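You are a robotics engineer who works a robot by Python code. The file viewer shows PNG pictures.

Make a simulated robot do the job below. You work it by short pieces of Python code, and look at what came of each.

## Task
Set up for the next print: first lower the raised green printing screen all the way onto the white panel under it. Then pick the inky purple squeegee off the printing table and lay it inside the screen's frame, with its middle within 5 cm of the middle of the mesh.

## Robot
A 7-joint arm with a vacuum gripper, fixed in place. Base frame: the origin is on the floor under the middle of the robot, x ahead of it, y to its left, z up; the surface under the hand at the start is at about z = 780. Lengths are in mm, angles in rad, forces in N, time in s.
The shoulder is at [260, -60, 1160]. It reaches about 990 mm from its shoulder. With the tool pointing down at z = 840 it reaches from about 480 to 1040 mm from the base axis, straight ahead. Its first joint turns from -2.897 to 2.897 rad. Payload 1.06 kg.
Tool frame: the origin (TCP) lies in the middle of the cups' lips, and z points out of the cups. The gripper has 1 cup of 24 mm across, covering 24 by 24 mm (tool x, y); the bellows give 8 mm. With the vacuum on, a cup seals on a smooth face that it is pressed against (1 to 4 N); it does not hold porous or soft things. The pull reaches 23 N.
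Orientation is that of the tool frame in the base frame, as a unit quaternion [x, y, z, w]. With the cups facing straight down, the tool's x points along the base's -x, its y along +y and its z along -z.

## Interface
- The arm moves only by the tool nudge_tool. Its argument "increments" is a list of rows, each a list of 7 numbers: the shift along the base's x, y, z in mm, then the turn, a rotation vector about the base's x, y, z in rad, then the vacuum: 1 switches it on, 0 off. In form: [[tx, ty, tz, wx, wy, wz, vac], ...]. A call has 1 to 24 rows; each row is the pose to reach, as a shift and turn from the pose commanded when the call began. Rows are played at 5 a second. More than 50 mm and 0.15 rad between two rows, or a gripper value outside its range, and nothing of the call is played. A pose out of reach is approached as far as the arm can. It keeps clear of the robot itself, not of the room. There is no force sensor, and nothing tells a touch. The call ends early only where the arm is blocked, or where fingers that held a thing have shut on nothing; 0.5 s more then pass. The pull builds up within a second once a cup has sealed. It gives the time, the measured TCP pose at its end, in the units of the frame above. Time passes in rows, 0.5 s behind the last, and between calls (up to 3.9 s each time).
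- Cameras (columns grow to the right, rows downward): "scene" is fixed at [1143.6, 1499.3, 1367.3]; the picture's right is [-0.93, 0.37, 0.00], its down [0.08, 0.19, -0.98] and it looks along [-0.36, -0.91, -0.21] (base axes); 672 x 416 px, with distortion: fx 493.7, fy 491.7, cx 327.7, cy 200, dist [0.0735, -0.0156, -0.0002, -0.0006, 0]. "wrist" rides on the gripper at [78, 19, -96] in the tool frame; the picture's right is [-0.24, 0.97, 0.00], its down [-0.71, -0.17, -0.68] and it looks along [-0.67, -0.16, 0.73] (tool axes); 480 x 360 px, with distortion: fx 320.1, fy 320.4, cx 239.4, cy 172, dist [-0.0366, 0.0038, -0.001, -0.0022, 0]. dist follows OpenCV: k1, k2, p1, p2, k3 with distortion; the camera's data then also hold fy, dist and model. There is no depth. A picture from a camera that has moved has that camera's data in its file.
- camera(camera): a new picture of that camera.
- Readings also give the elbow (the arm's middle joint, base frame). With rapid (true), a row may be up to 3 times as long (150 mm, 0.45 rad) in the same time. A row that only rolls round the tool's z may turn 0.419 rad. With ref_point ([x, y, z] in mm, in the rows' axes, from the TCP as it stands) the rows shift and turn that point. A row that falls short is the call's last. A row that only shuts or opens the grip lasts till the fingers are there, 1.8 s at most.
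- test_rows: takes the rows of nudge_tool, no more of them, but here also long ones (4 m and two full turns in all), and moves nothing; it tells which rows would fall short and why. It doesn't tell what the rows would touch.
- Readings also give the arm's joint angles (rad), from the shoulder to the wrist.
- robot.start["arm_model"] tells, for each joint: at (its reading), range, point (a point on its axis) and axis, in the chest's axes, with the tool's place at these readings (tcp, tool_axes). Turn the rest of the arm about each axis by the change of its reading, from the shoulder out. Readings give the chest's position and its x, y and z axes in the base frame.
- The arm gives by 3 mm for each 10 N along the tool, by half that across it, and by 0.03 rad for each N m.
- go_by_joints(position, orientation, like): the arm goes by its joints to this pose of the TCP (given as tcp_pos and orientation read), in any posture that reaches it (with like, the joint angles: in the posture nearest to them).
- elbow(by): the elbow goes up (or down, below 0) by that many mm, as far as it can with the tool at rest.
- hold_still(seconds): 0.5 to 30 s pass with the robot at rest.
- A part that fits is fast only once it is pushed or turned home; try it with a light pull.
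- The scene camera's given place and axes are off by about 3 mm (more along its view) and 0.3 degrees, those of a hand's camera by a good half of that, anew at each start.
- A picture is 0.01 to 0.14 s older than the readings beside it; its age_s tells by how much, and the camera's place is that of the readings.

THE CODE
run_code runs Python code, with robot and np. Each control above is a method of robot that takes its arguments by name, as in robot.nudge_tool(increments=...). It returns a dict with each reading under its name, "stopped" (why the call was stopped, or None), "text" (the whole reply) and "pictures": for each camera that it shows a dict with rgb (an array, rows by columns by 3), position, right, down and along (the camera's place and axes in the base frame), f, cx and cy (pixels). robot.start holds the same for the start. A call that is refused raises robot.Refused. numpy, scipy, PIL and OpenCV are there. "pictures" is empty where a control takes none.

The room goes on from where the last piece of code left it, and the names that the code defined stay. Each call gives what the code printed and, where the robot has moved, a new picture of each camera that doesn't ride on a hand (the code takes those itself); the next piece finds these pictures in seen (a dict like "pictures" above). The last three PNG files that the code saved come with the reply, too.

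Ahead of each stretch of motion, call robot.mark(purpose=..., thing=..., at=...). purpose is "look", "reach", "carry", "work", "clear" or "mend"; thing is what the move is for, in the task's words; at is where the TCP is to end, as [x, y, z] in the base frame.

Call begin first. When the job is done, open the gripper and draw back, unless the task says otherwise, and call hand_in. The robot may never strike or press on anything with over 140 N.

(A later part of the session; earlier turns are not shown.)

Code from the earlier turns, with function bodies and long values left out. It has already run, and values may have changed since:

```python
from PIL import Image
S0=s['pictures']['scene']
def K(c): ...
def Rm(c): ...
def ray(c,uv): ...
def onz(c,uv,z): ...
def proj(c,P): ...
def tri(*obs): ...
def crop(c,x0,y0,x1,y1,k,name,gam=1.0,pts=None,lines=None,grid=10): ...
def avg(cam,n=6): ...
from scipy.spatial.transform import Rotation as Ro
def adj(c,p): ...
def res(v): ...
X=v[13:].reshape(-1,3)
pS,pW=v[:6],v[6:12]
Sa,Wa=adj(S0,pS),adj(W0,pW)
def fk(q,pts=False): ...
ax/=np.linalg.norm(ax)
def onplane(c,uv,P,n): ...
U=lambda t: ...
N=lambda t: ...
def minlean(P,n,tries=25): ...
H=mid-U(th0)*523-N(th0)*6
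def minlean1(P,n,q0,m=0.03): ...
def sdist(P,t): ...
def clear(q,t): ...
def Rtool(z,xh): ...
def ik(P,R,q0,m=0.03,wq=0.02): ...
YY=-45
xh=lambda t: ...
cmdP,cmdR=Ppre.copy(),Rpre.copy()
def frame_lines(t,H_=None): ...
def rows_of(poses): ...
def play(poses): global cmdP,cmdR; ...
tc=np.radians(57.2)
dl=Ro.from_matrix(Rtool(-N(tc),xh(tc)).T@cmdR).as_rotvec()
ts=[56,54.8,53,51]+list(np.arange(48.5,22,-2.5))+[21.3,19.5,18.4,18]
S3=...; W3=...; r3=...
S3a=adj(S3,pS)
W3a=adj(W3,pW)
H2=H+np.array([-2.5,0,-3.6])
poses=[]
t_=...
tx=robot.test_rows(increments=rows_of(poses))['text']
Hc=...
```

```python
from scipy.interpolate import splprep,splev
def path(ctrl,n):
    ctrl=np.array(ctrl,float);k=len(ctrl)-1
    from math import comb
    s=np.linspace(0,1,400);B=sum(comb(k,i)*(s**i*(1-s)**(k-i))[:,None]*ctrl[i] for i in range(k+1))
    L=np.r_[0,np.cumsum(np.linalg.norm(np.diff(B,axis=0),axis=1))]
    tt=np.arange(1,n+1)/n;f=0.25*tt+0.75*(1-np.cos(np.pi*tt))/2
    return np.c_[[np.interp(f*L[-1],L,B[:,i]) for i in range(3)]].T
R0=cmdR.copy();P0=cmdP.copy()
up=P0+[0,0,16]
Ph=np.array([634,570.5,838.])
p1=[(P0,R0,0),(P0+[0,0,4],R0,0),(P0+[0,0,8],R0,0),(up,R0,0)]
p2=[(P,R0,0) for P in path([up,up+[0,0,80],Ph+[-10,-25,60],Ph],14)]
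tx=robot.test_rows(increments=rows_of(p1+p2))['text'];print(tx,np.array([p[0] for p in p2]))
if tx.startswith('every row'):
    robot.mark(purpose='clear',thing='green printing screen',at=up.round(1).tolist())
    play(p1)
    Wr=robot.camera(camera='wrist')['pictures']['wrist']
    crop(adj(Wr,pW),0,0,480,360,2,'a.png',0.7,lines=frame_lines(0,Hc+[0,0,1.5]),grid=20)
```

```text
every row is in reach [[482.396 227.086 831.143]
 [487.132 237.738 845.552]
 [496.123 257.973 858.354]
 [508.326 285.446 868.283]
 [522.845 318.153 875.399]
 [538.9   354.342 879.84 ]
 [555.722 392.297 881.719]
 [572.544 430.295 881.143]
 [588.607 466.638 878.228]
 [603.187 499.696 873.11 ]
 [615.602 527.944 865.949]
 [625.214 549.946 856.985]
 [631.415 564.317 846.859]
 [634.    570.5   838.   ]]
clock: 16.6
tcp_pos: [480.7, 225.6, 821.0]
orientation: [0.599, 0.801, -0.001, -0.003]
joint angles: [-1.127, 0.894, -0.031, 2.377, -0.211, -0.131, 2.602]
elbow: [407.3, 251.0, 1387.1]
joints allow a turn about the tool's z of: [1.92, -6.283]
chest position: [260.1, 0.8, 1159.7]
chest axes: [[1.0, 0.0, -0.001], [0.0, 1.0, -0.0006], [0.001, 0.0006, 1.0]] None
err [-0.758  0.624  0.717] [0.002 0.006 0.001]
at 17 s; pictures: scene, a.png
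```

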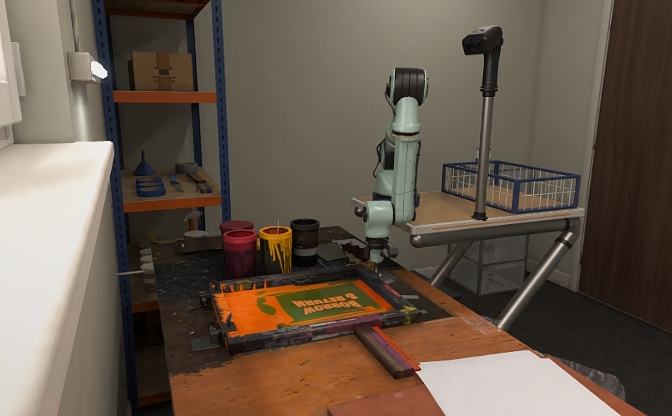

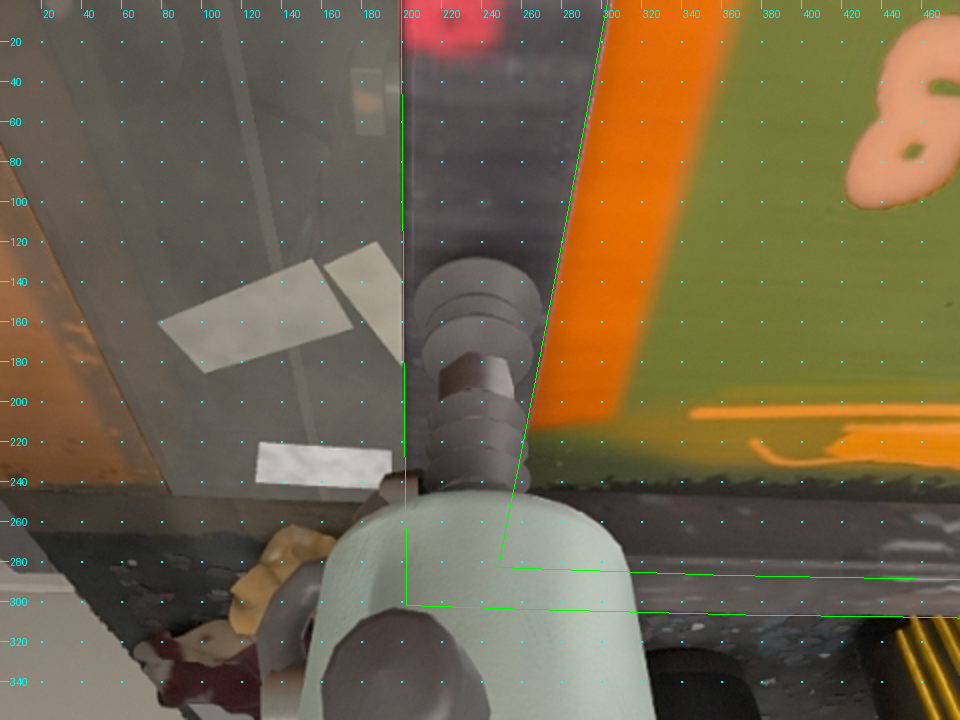

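```python
robot.mark(purpose='reach',thing='inky purple squeegee',at=Ph.round(1).tolist())
r5=play(p2)
W5=robot.camera(camera='wrist')['pictures']['wrist'];S5=robot.camera(camera='scene')['pictures']['scene']
W5a=adj(W5,pW);S5a=adj(S5,pS)
crop(W5a,0,0,480,360,3,'a.png',0.8,pts=[X[7],X[8]],grid=20)
crop(S5a,380,350,430,385,24,'b.png',0.6,grid=5)
```

```text
clock: 19.9
tcp_pos: [634.0, 569.4, 838.4]
orientation: [0.599, 0.801, -0.001, -0.002]
joint angles: [-1.007, 1.302, 0.272, 0.969, -0.33, 0.909, 2.574]
elbow: [470.5, 293.5, 1235.0]
joints allow a turn about the tool's z of: [0.698, -5.934]
chest position: [260.2, 1.3, 1159.7]
chest axes: [[1.0, 0.0, -0.0011], [0.0, 1.0, -0.001], [0.0011, 0.001, 1.0]] None
err [ 0.  -1.1  0.4] [0.001 0.004 0.001]
at 20 s; pictures: scene, a.png, b.png
```

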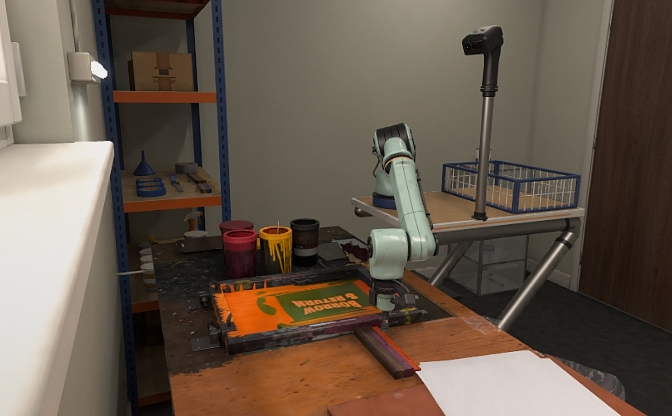

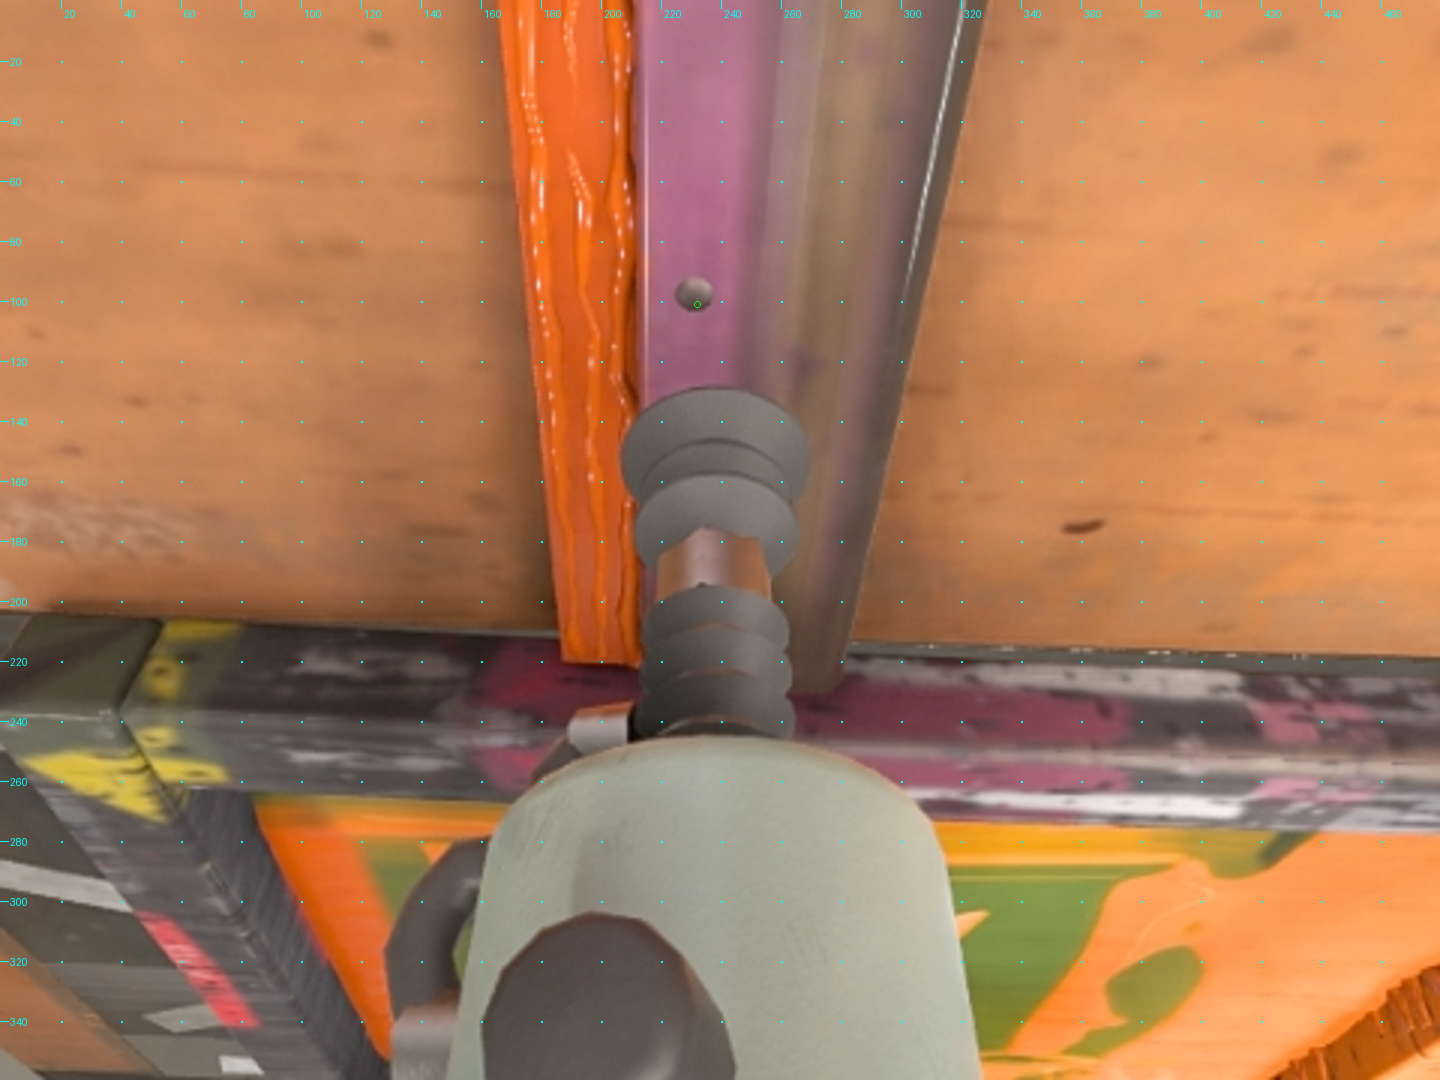

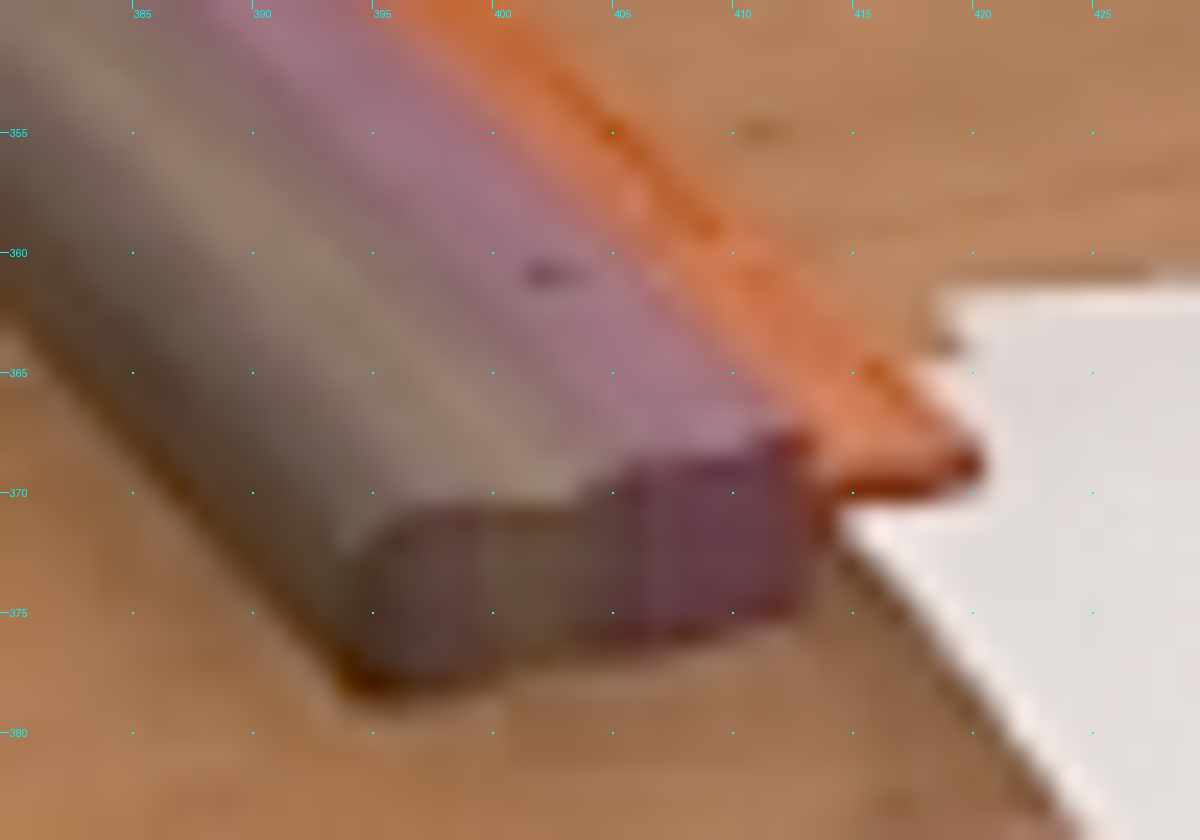

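```python
print(tri((W5a,(230.8,97.3)),(Sa,(386,344.2)),(Wa,(361,47))))
for z in (799,801):
  for u in (175.5,212,215,230.8,248,255,263,275,285,298,305): print(z,u,onz(W5a,(u,100),z))
print(onz(W5a,(212,5),800),onz(W5a,(213,130),800),onz(W5a,(186.5,220),792),onz(W5a,(166,1),792),onz(W5a,(270,230),800))
crop(W5a,150,0,340,140,7,'a.png',1.0)
```

```text
(array([630.9, 570.9, 798.5]), [1.1, 0.9, 0.3])
799 175.5 [603.858 569.677 799.   ]
799 212 [621.415 570.498 799.   ]
799 215 [622.856 570.567 799.   ]
799 230.8 [630.446 570.933 799.   ]
799 248 [638.708 571.338 799.   ]
799 255 [642.072 571.505 799.   ]
799 263 [645.917 571.698 799.   ]
799 275 [651.688 571.99  799.   ]
799 285 [656.501 572.236 799.   ]
799 298 [662.766 572.56  799.   ]
799 305 [666.143 572.737 799.   ]
801 175.5 [604.262 570.884 801.   ]
801 212 [621.56  571.693 801.   ]
801 215 [622.98  571.761 801.   ]
801 230.8 [630.458 572.121 801.   ]
801 248 [638.598 572.521 801.   ]
801 255 [641.912 572.686 801.   ]
801 263 [645.7   572.876 801.   ]
801 275 [651.386 573.163 801.   ]
801 285 [656.129 573.406 801.   ]
801 298 [662.3   573.725 801.   ]
801 305 [665.628 573.899 801.   ]
[622.002 613.337 800.   ] [621.783 553.555 800.   ] [601.458 468.024 792.   ] [602.619 611.773 792.   ] [660.664 469.948 800.   ]
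at 20 s; pictures: a.png
```

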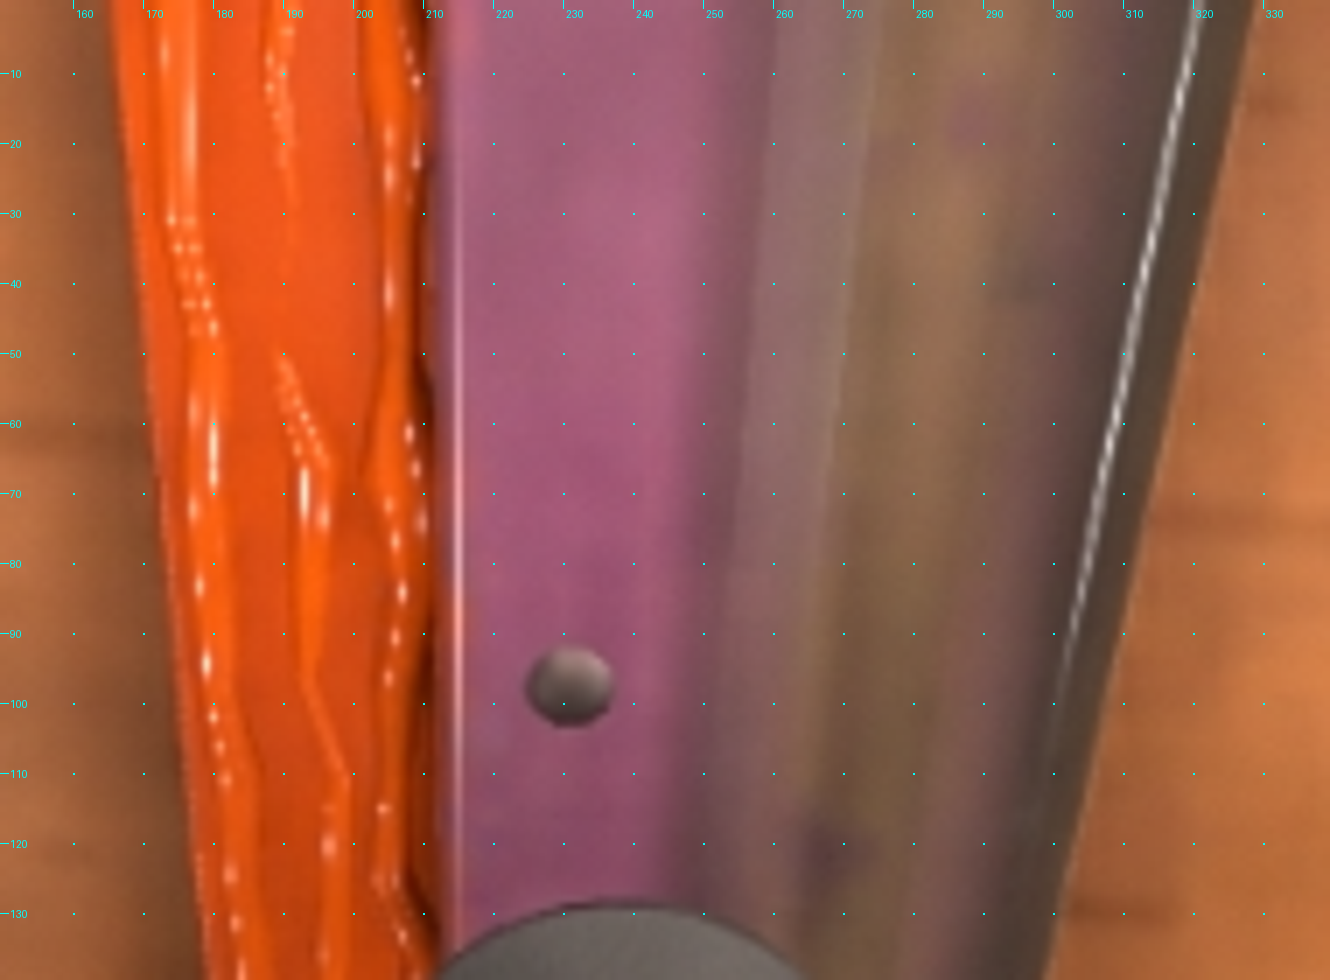

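```python
print(proj(W5a,r5['tcp_pos']))
G=np.array([635.6,571.5,795.5])
robot.mark(purpose='reach',thing='inky purple squeegee',at=G.tolist())
r6=play([(np.array([634.6,571,829.]),R0,0),(G+[0,0,21],R0,0),(G+[0,0,11],R0,0),(G+[0,0,5],R0,0),(G+[0,0,2],R0,1),(G,R0,1)])
W6=robot.camera(camera='wrist')['pictures']['wrist']
crop(adj(W6,pW),90,0,390,260,4,'a.png',0.8,grid=20)
```

```text
[[237.479 156.026]]
clock: 21.3
tcp_pos: [635.4, 572.8, 797.4]
orientation: [0.599, 0.801, -0.001, -0.002]
joint angles: [-1.014, 1.395, 0.272, 0.883, -0.34, 0.901, 2.566]
elbow: [470.0, 297.0, 1193.5]
joints allow a turn about the tool's z of: [0.524, -5.934]
chest position: [259.8, 0.6, 1159.8]
chest axes: [[1.0, 0.0, -0.0007], [0.0, 1.0, -0.0004], [0.0007, 0.0004, 1.0]] None
err [-0.2  1.3  1.9] [0.001 0.004 0.001]
at 21 s; pictures: scene, a.png
```

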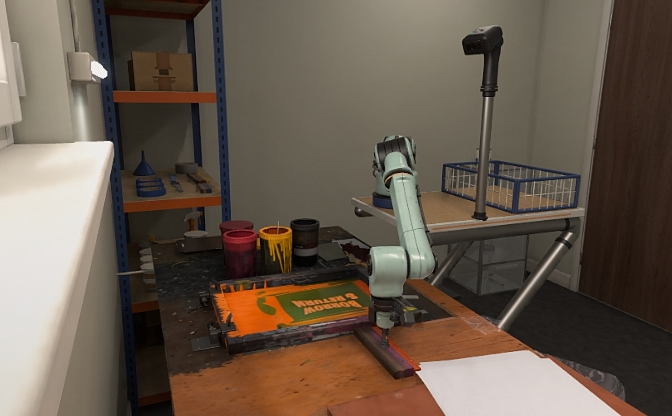

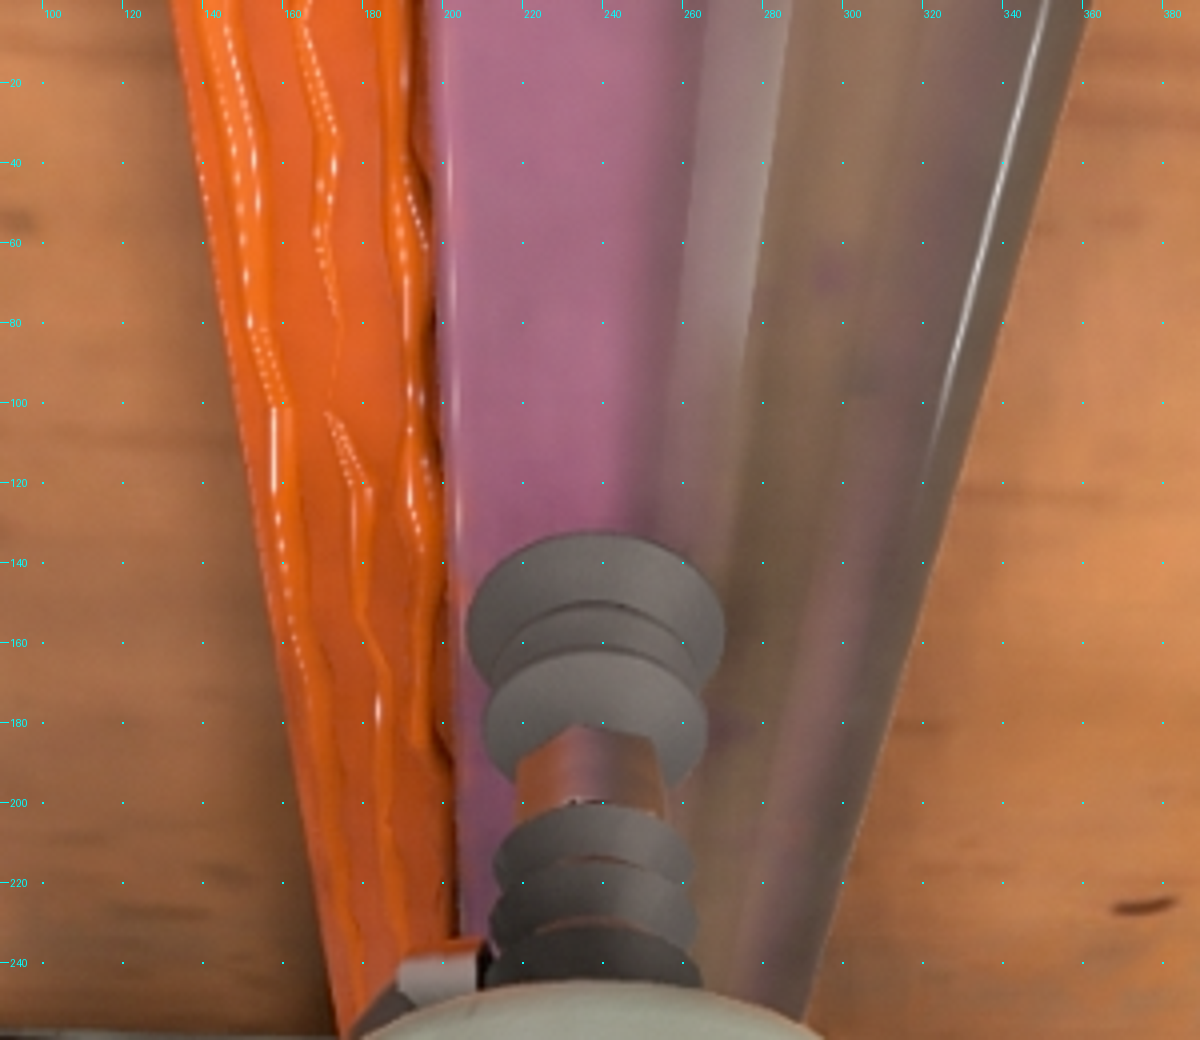

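```python
Mid=Hc+U(0)*(20+523)/2;print('mesh middle',Mid)
robot.mark(purpose='carry',thing='inky purple squeegee',at=(G+[0,2,30]).tolist())
r7=play([(G+[0,0,1],R0,1),(G+[0,0,4],R0,1),(G+[0,0.5,9],R0,1),(G+[0,1,16],R0,1),(G+[0,2,24],R0,1),(G+[0,2,30],R0,1)])
W7=robot.camera(camera='wrist')['pictures']['wrist'];S7=robot.camera(camera='scene')['pictures']['scene']
crop(adj(W7,pW),0,0,480,360,2,'a.png',0.8,grid=20)
crop(adj(S7,pS),330,290,450,390,8,'b.png',0.7)
```

```text
mesh middle [718.222 263.267 804.054]
clock: 22.8
tcp_pos: [635.9, 573.1, 825.7]
orientation: [0.6, 0.8, -0.002, -0.001]
joint angles: [-1.014, 1.339, 0.267, 0.92, -0.325, 0.92, 2.564]
elbow: [466.8, 292.6, 1217.8]
joints allow a turn about the tool's z of: [0.524, -5.934]
chest position: [259.9, 0.6, 1159.8]
chest axes: [[1.0, 0.0, -0.0008], [0.0, 1.0, -0.0005], [0.0008, 0.0005, 1.0]] None
err [ 0.3 -0.4  0.2] [-0.002  0.004 -0.002]
at 23 s; pictures: scene, a.png, b.png
```

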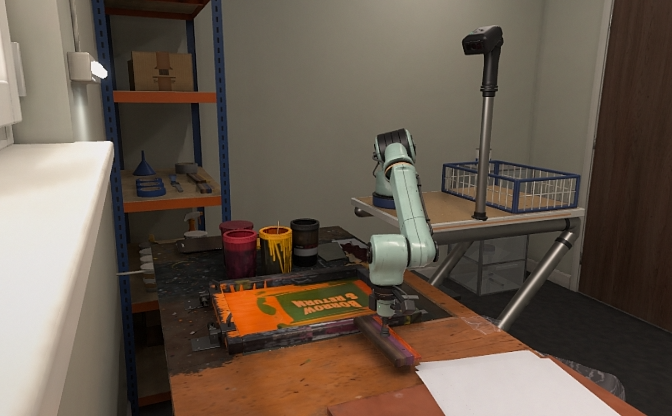

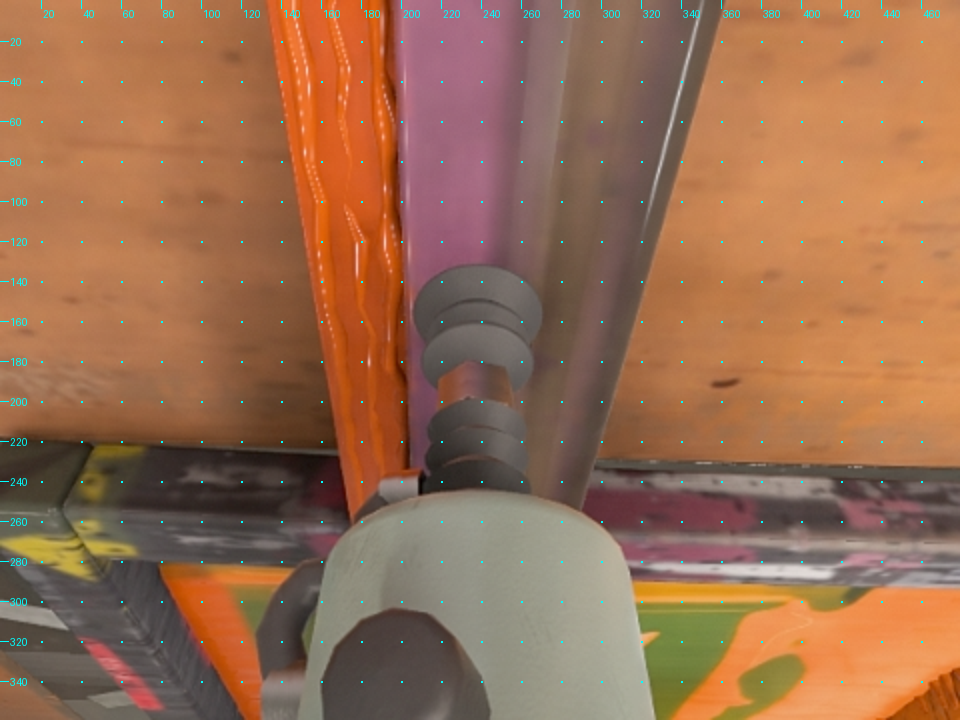

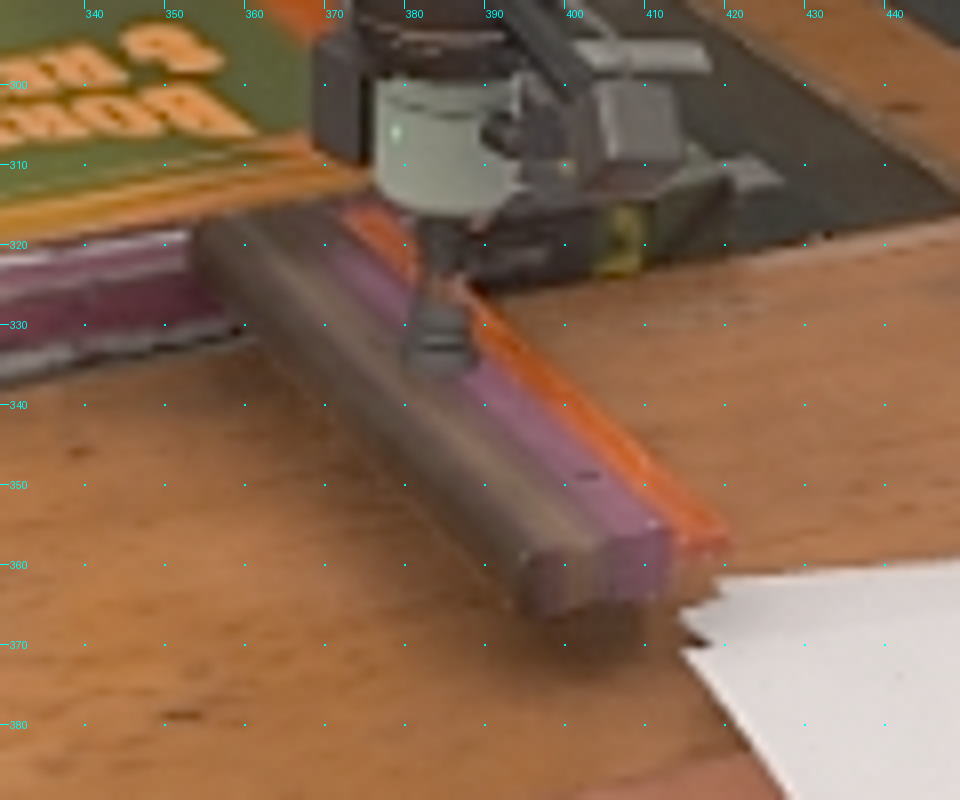

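```python
T=np.array([717.5,264.5,799.5]);P0=cmdP.copy()
pp=path([P0,P0+[0,3,60],P0+[10,-40,65],T+[-10,40,95],T+[0,0,70],T+[0,0,10]],20)
poses=[(P,R0,1) for P in pp]+[(T+[0,0,5.5],R0,1),(T+[0,0,2.5],R0,1),(T,R0,1)]
print(pp)
over=[P[2] for P in pp if 315<P[1]<569]
tx=robot.test_rows(increments=rows_of(poses))['text'];print(tx,min(over))
if tx.startswith('every row') and min(over)>845:
    robot.mark(purpose='carry',thing='inky purple squeegee',at=T.tolist())
    r8=play(poses)
    W8=robot.camera(camera='wrist')['pictures']['wrist'];S8=robot.camera(camera='scene')['pictures']['scene']
    crop(adj(W8,pW),0,0,480,360,2,'a.png',0.8,grid=20)
    crop(adj(S8,pS),180,220,460,390,5,'b.png',0.7)
```

```text
[[635.657 573.586 832.075]
 [636.071 572.376 842.058]
 [637.571 566.949 854.177]
 [640.787 554.831 864.914]
 [645.351 537.509 872.486]
 [650.801 516.827 877.569]
 [656.887 493.765 880.866]
 [663.434 468.994 882.765]
 [670.287 443.106 883.459]
 [677.29  416.677 883.027]
 [684.287 390.289 881.468]
 [691.117 364.534 878.711]
 [697.615 340.021 874.604]
 [703.602 317.414 868.888]
 [708.858 297.525 861.152]
 [713.067 281.538 850.926]
 [715.818 271.019 838.468]
 [717.072 266.177 826.03 ]
 [717.445 264.719 816.072]
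 [717.5   264.5   809.5  ]]
every row is in reach 854.1765645466883
clock: 27.8
tcp_pos: [717.4, 263.6, 803.4]
orientation: [0.6, 0.8, -0.001, -0.001]
joint angles: [-0.641, 1.051, 0.126, 1.749, -0.304, 0.363, 2.274]
elbow: [561.6, 171.6, 1332.7]
joints allow a turn about the tool's z of: [1.745, -5.934]
chest position: [261.0, -0.6, 1159.9]
chest axes: [[1.0, -0.0001, -0.0006], [0.0001, 1.0, 0.0], [0.0006, 0.0, 1.0]] None
err [-0.1 -0.9  3.9] [-0.     0.003 -0.002]
at 28 s; pictures: scene, a.png, b.png
```

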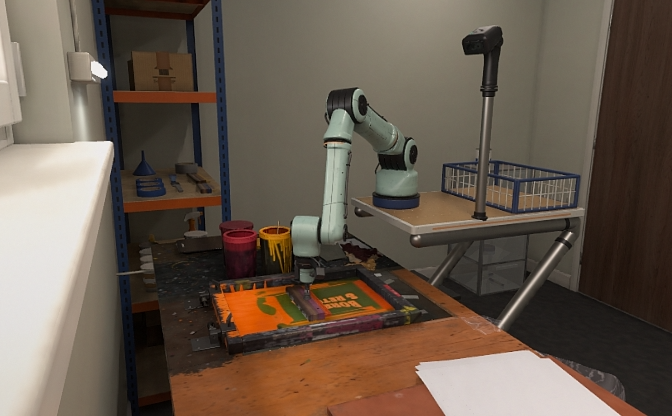

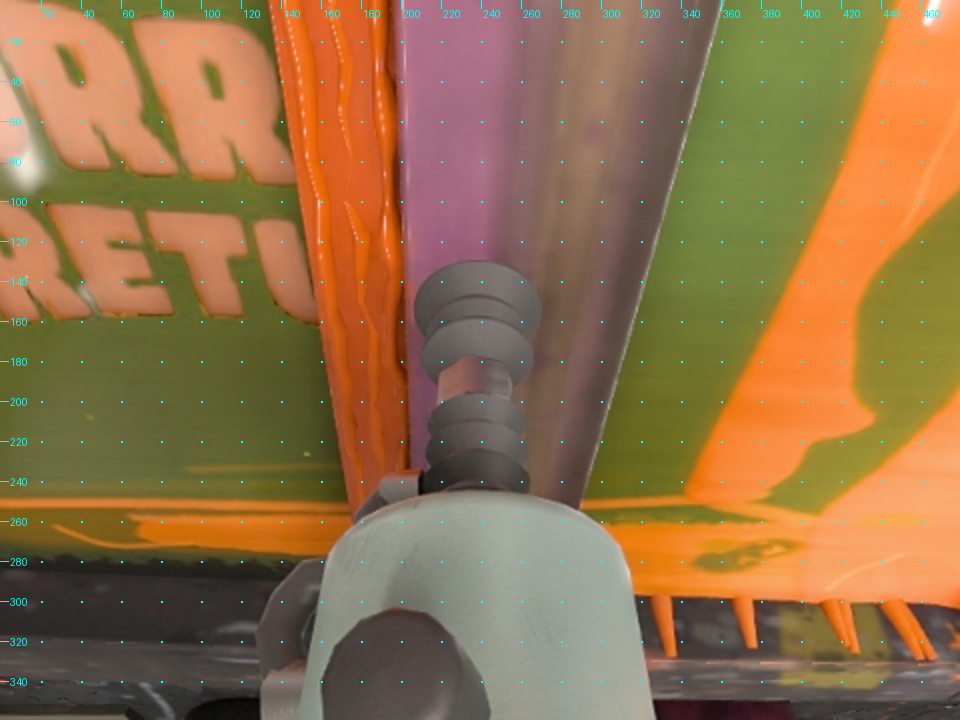

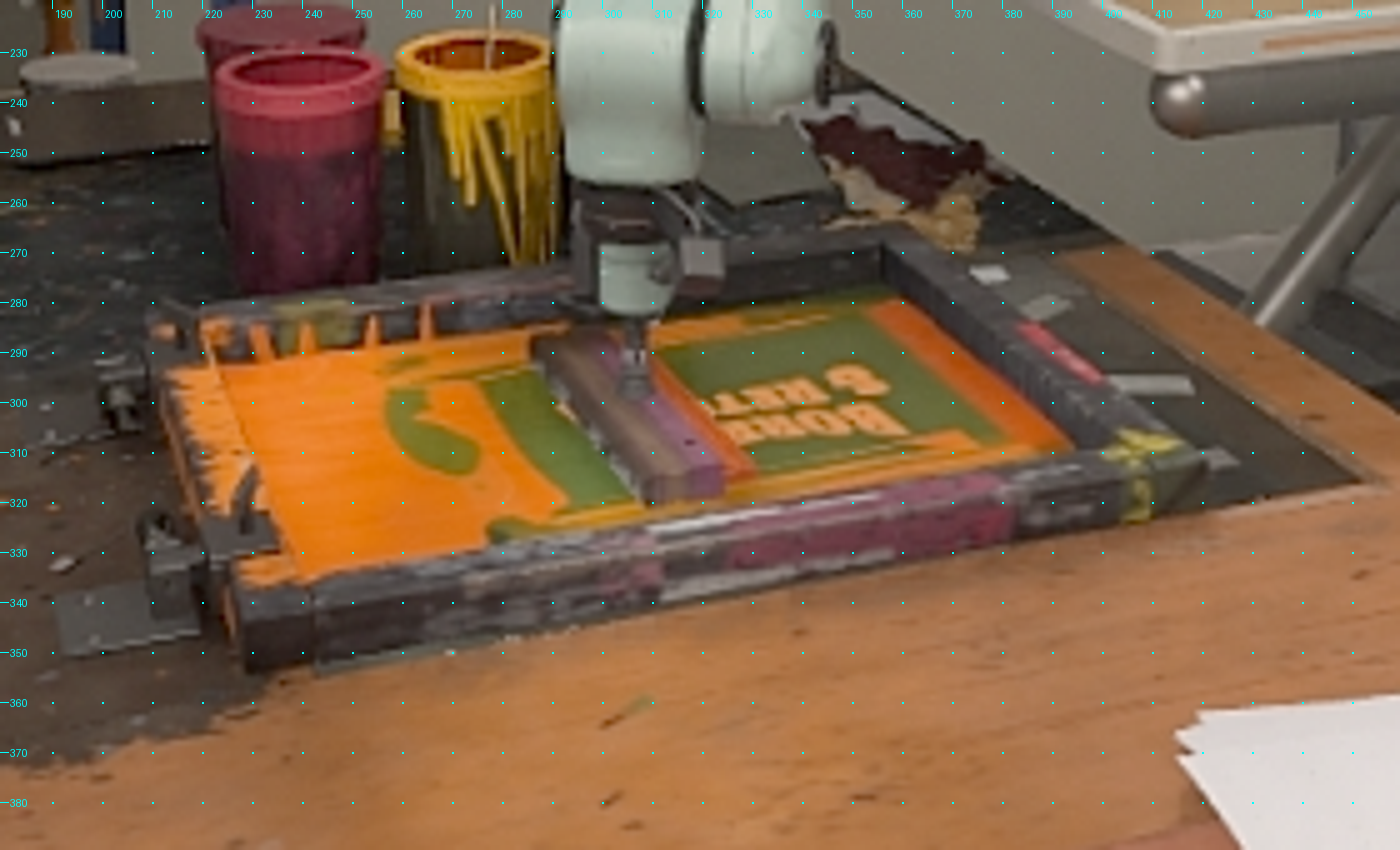

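```python
E=T+[0,0,170]
robot.mark(purpose='clear',thing='inky purple squeegee',at=E.tolist())
r9=play([(T+[0,0,dz],R0,0) for dz in (0,2,5,11,24,46,76,108,138,160,170)])
W9=robot.camera(camera='wrist')['pictures']['wrist'];S9=robot.camera(camera='scene')['pictures']['scene']
W9a,S9a=adj(W9,pW),adj(S9,pS)
crop(W9a,0,0,480,360,3,'a.png',0.8,grid=20,lines=frame_lines(0,Hc+[0,0,1.5]),pts=[Mid])
crop(S9a,180,220,460,390,5,'b.png',0.7,pts=[Mid])
Image.fromarray(np.clip(np.abs(S9['rgb'].astype(int)-S0['rgb'])*3,0,255).astype(np.uint8)).resize((1344,832)).save('c.png')
Pe=Hc+ax*197
for uv in [(227,343.5),(228.5,354),(421.5,311),(420.5,320.7)]: print(uv,onplane(S9a,uv,Pe,ax))
```

```text
clock: 30.9
tcp_pos: [717.9, 262.7, 969.5]
orientation: [0.6, 0.8, -0.002, -0.001]
joint angles: [-0.569, 0.724, 0.222, 1.819, -0.246, 0.628, 2.224]
elbow: [511.7, 111.4, 1442.3]
joints allow a turn about the tool's z of: [1.745, -5.934]
chest position: [260.8, 0.9, 1159.9]
chest axes: [[1.0, 0.0, -0.0011], [0.0, 1.0, -0.0004], [0.0011, 0.0004, 1.0]] None
err [ 0.4 -1.8  0. ] [-0.002  0.004 -0.002]
(227, 343.5) [974.423 453.066 809.603]
(228.5, 354) [971.906 453.138 783.279]
(421.5, 311) [472.575 467.326 810.497]
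(420.5, 320.7) [474.418 467.274 783.602]
at 31 s; pictures: scene, a.png, b.png, c.png
```

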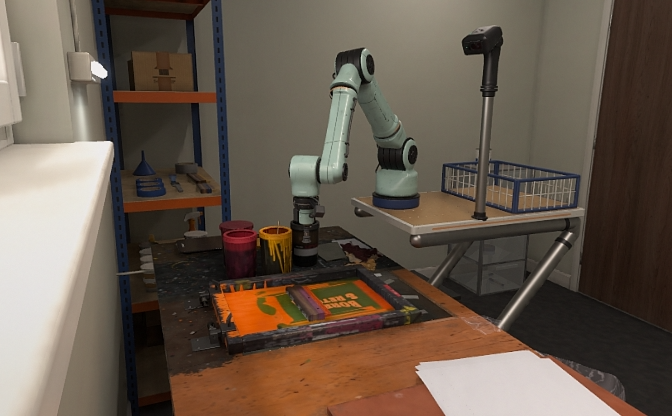

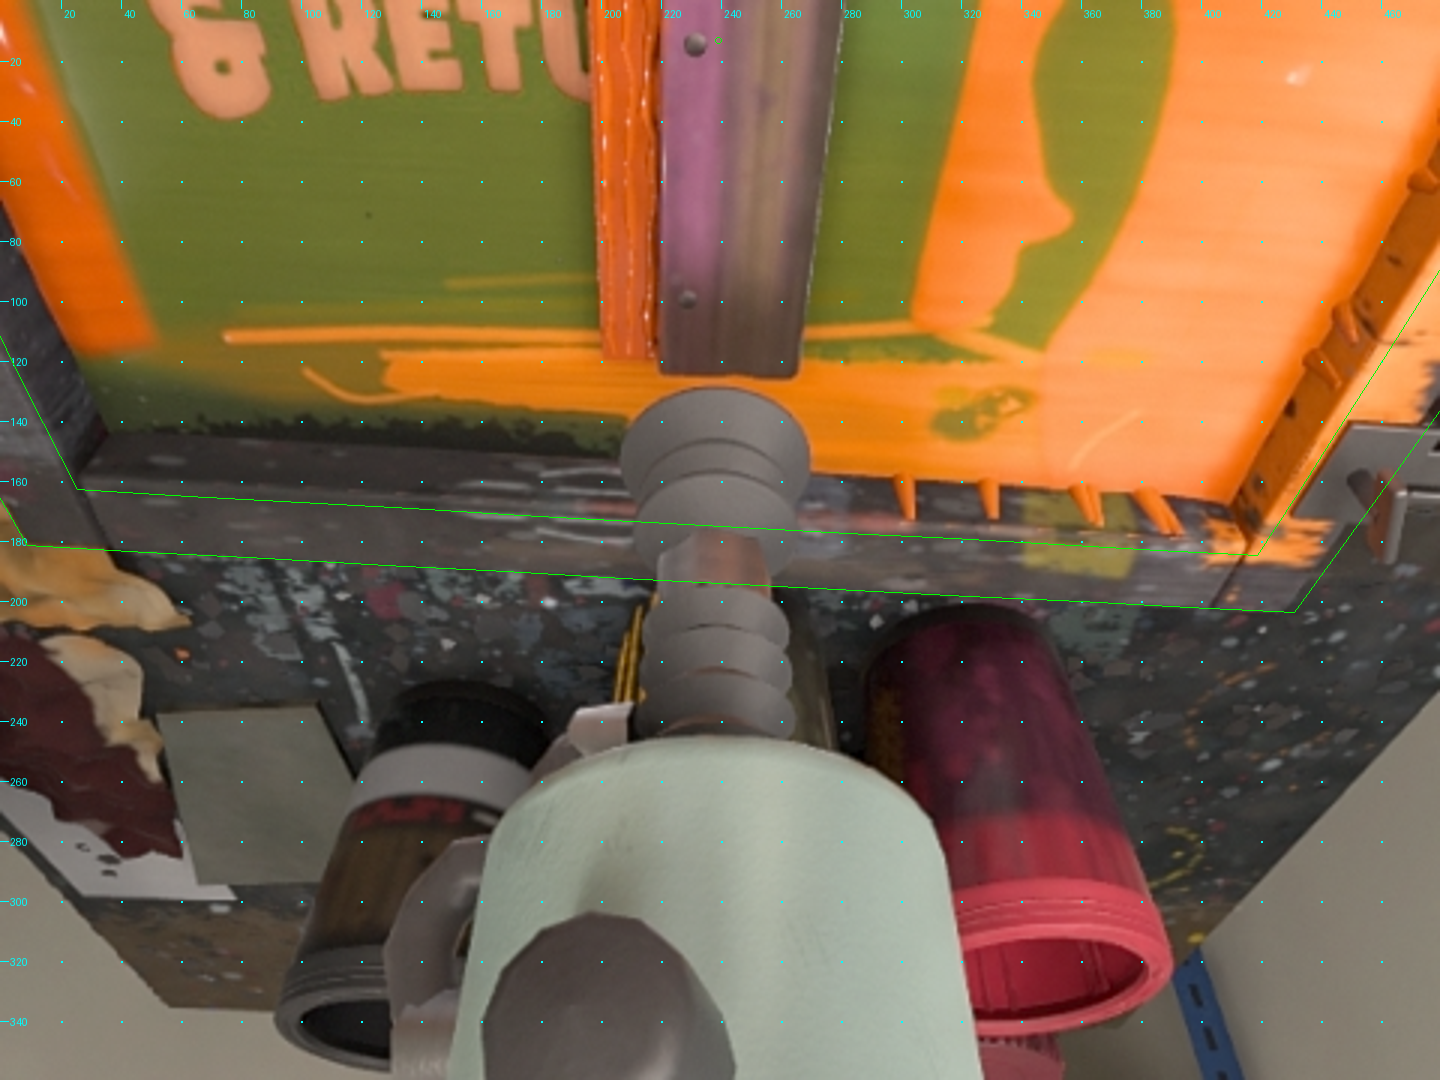

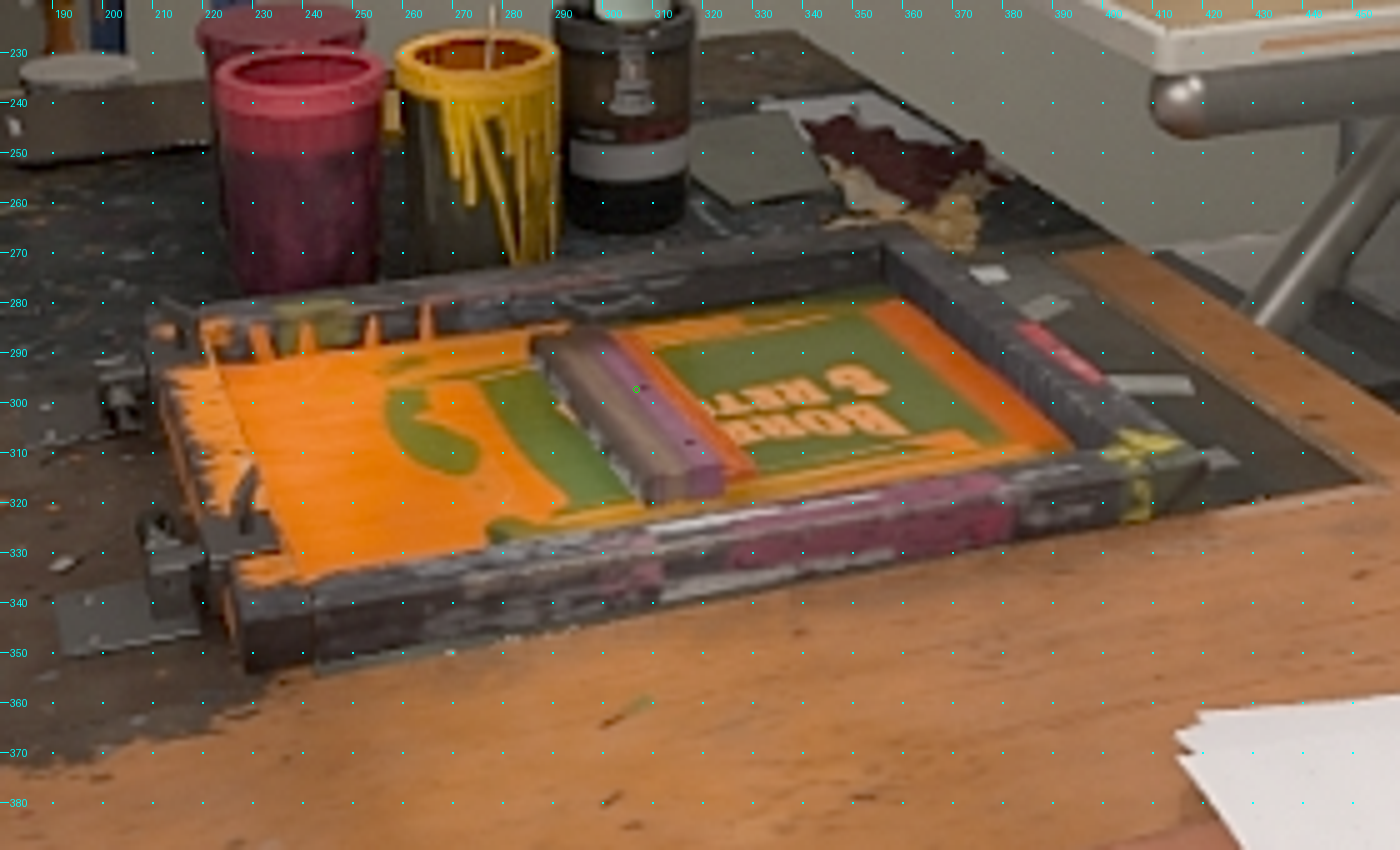

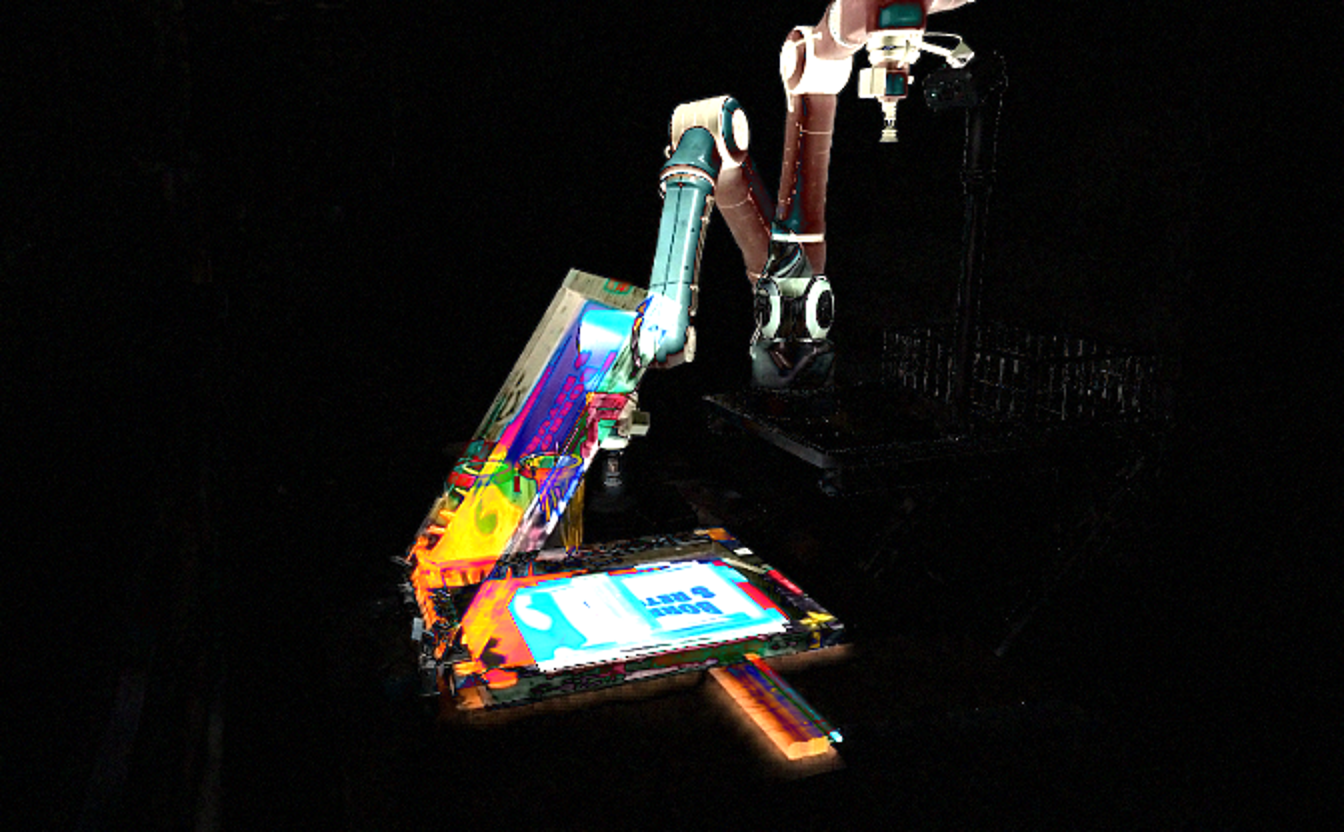

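Request:
hand_in()

```text
Handed in.
```

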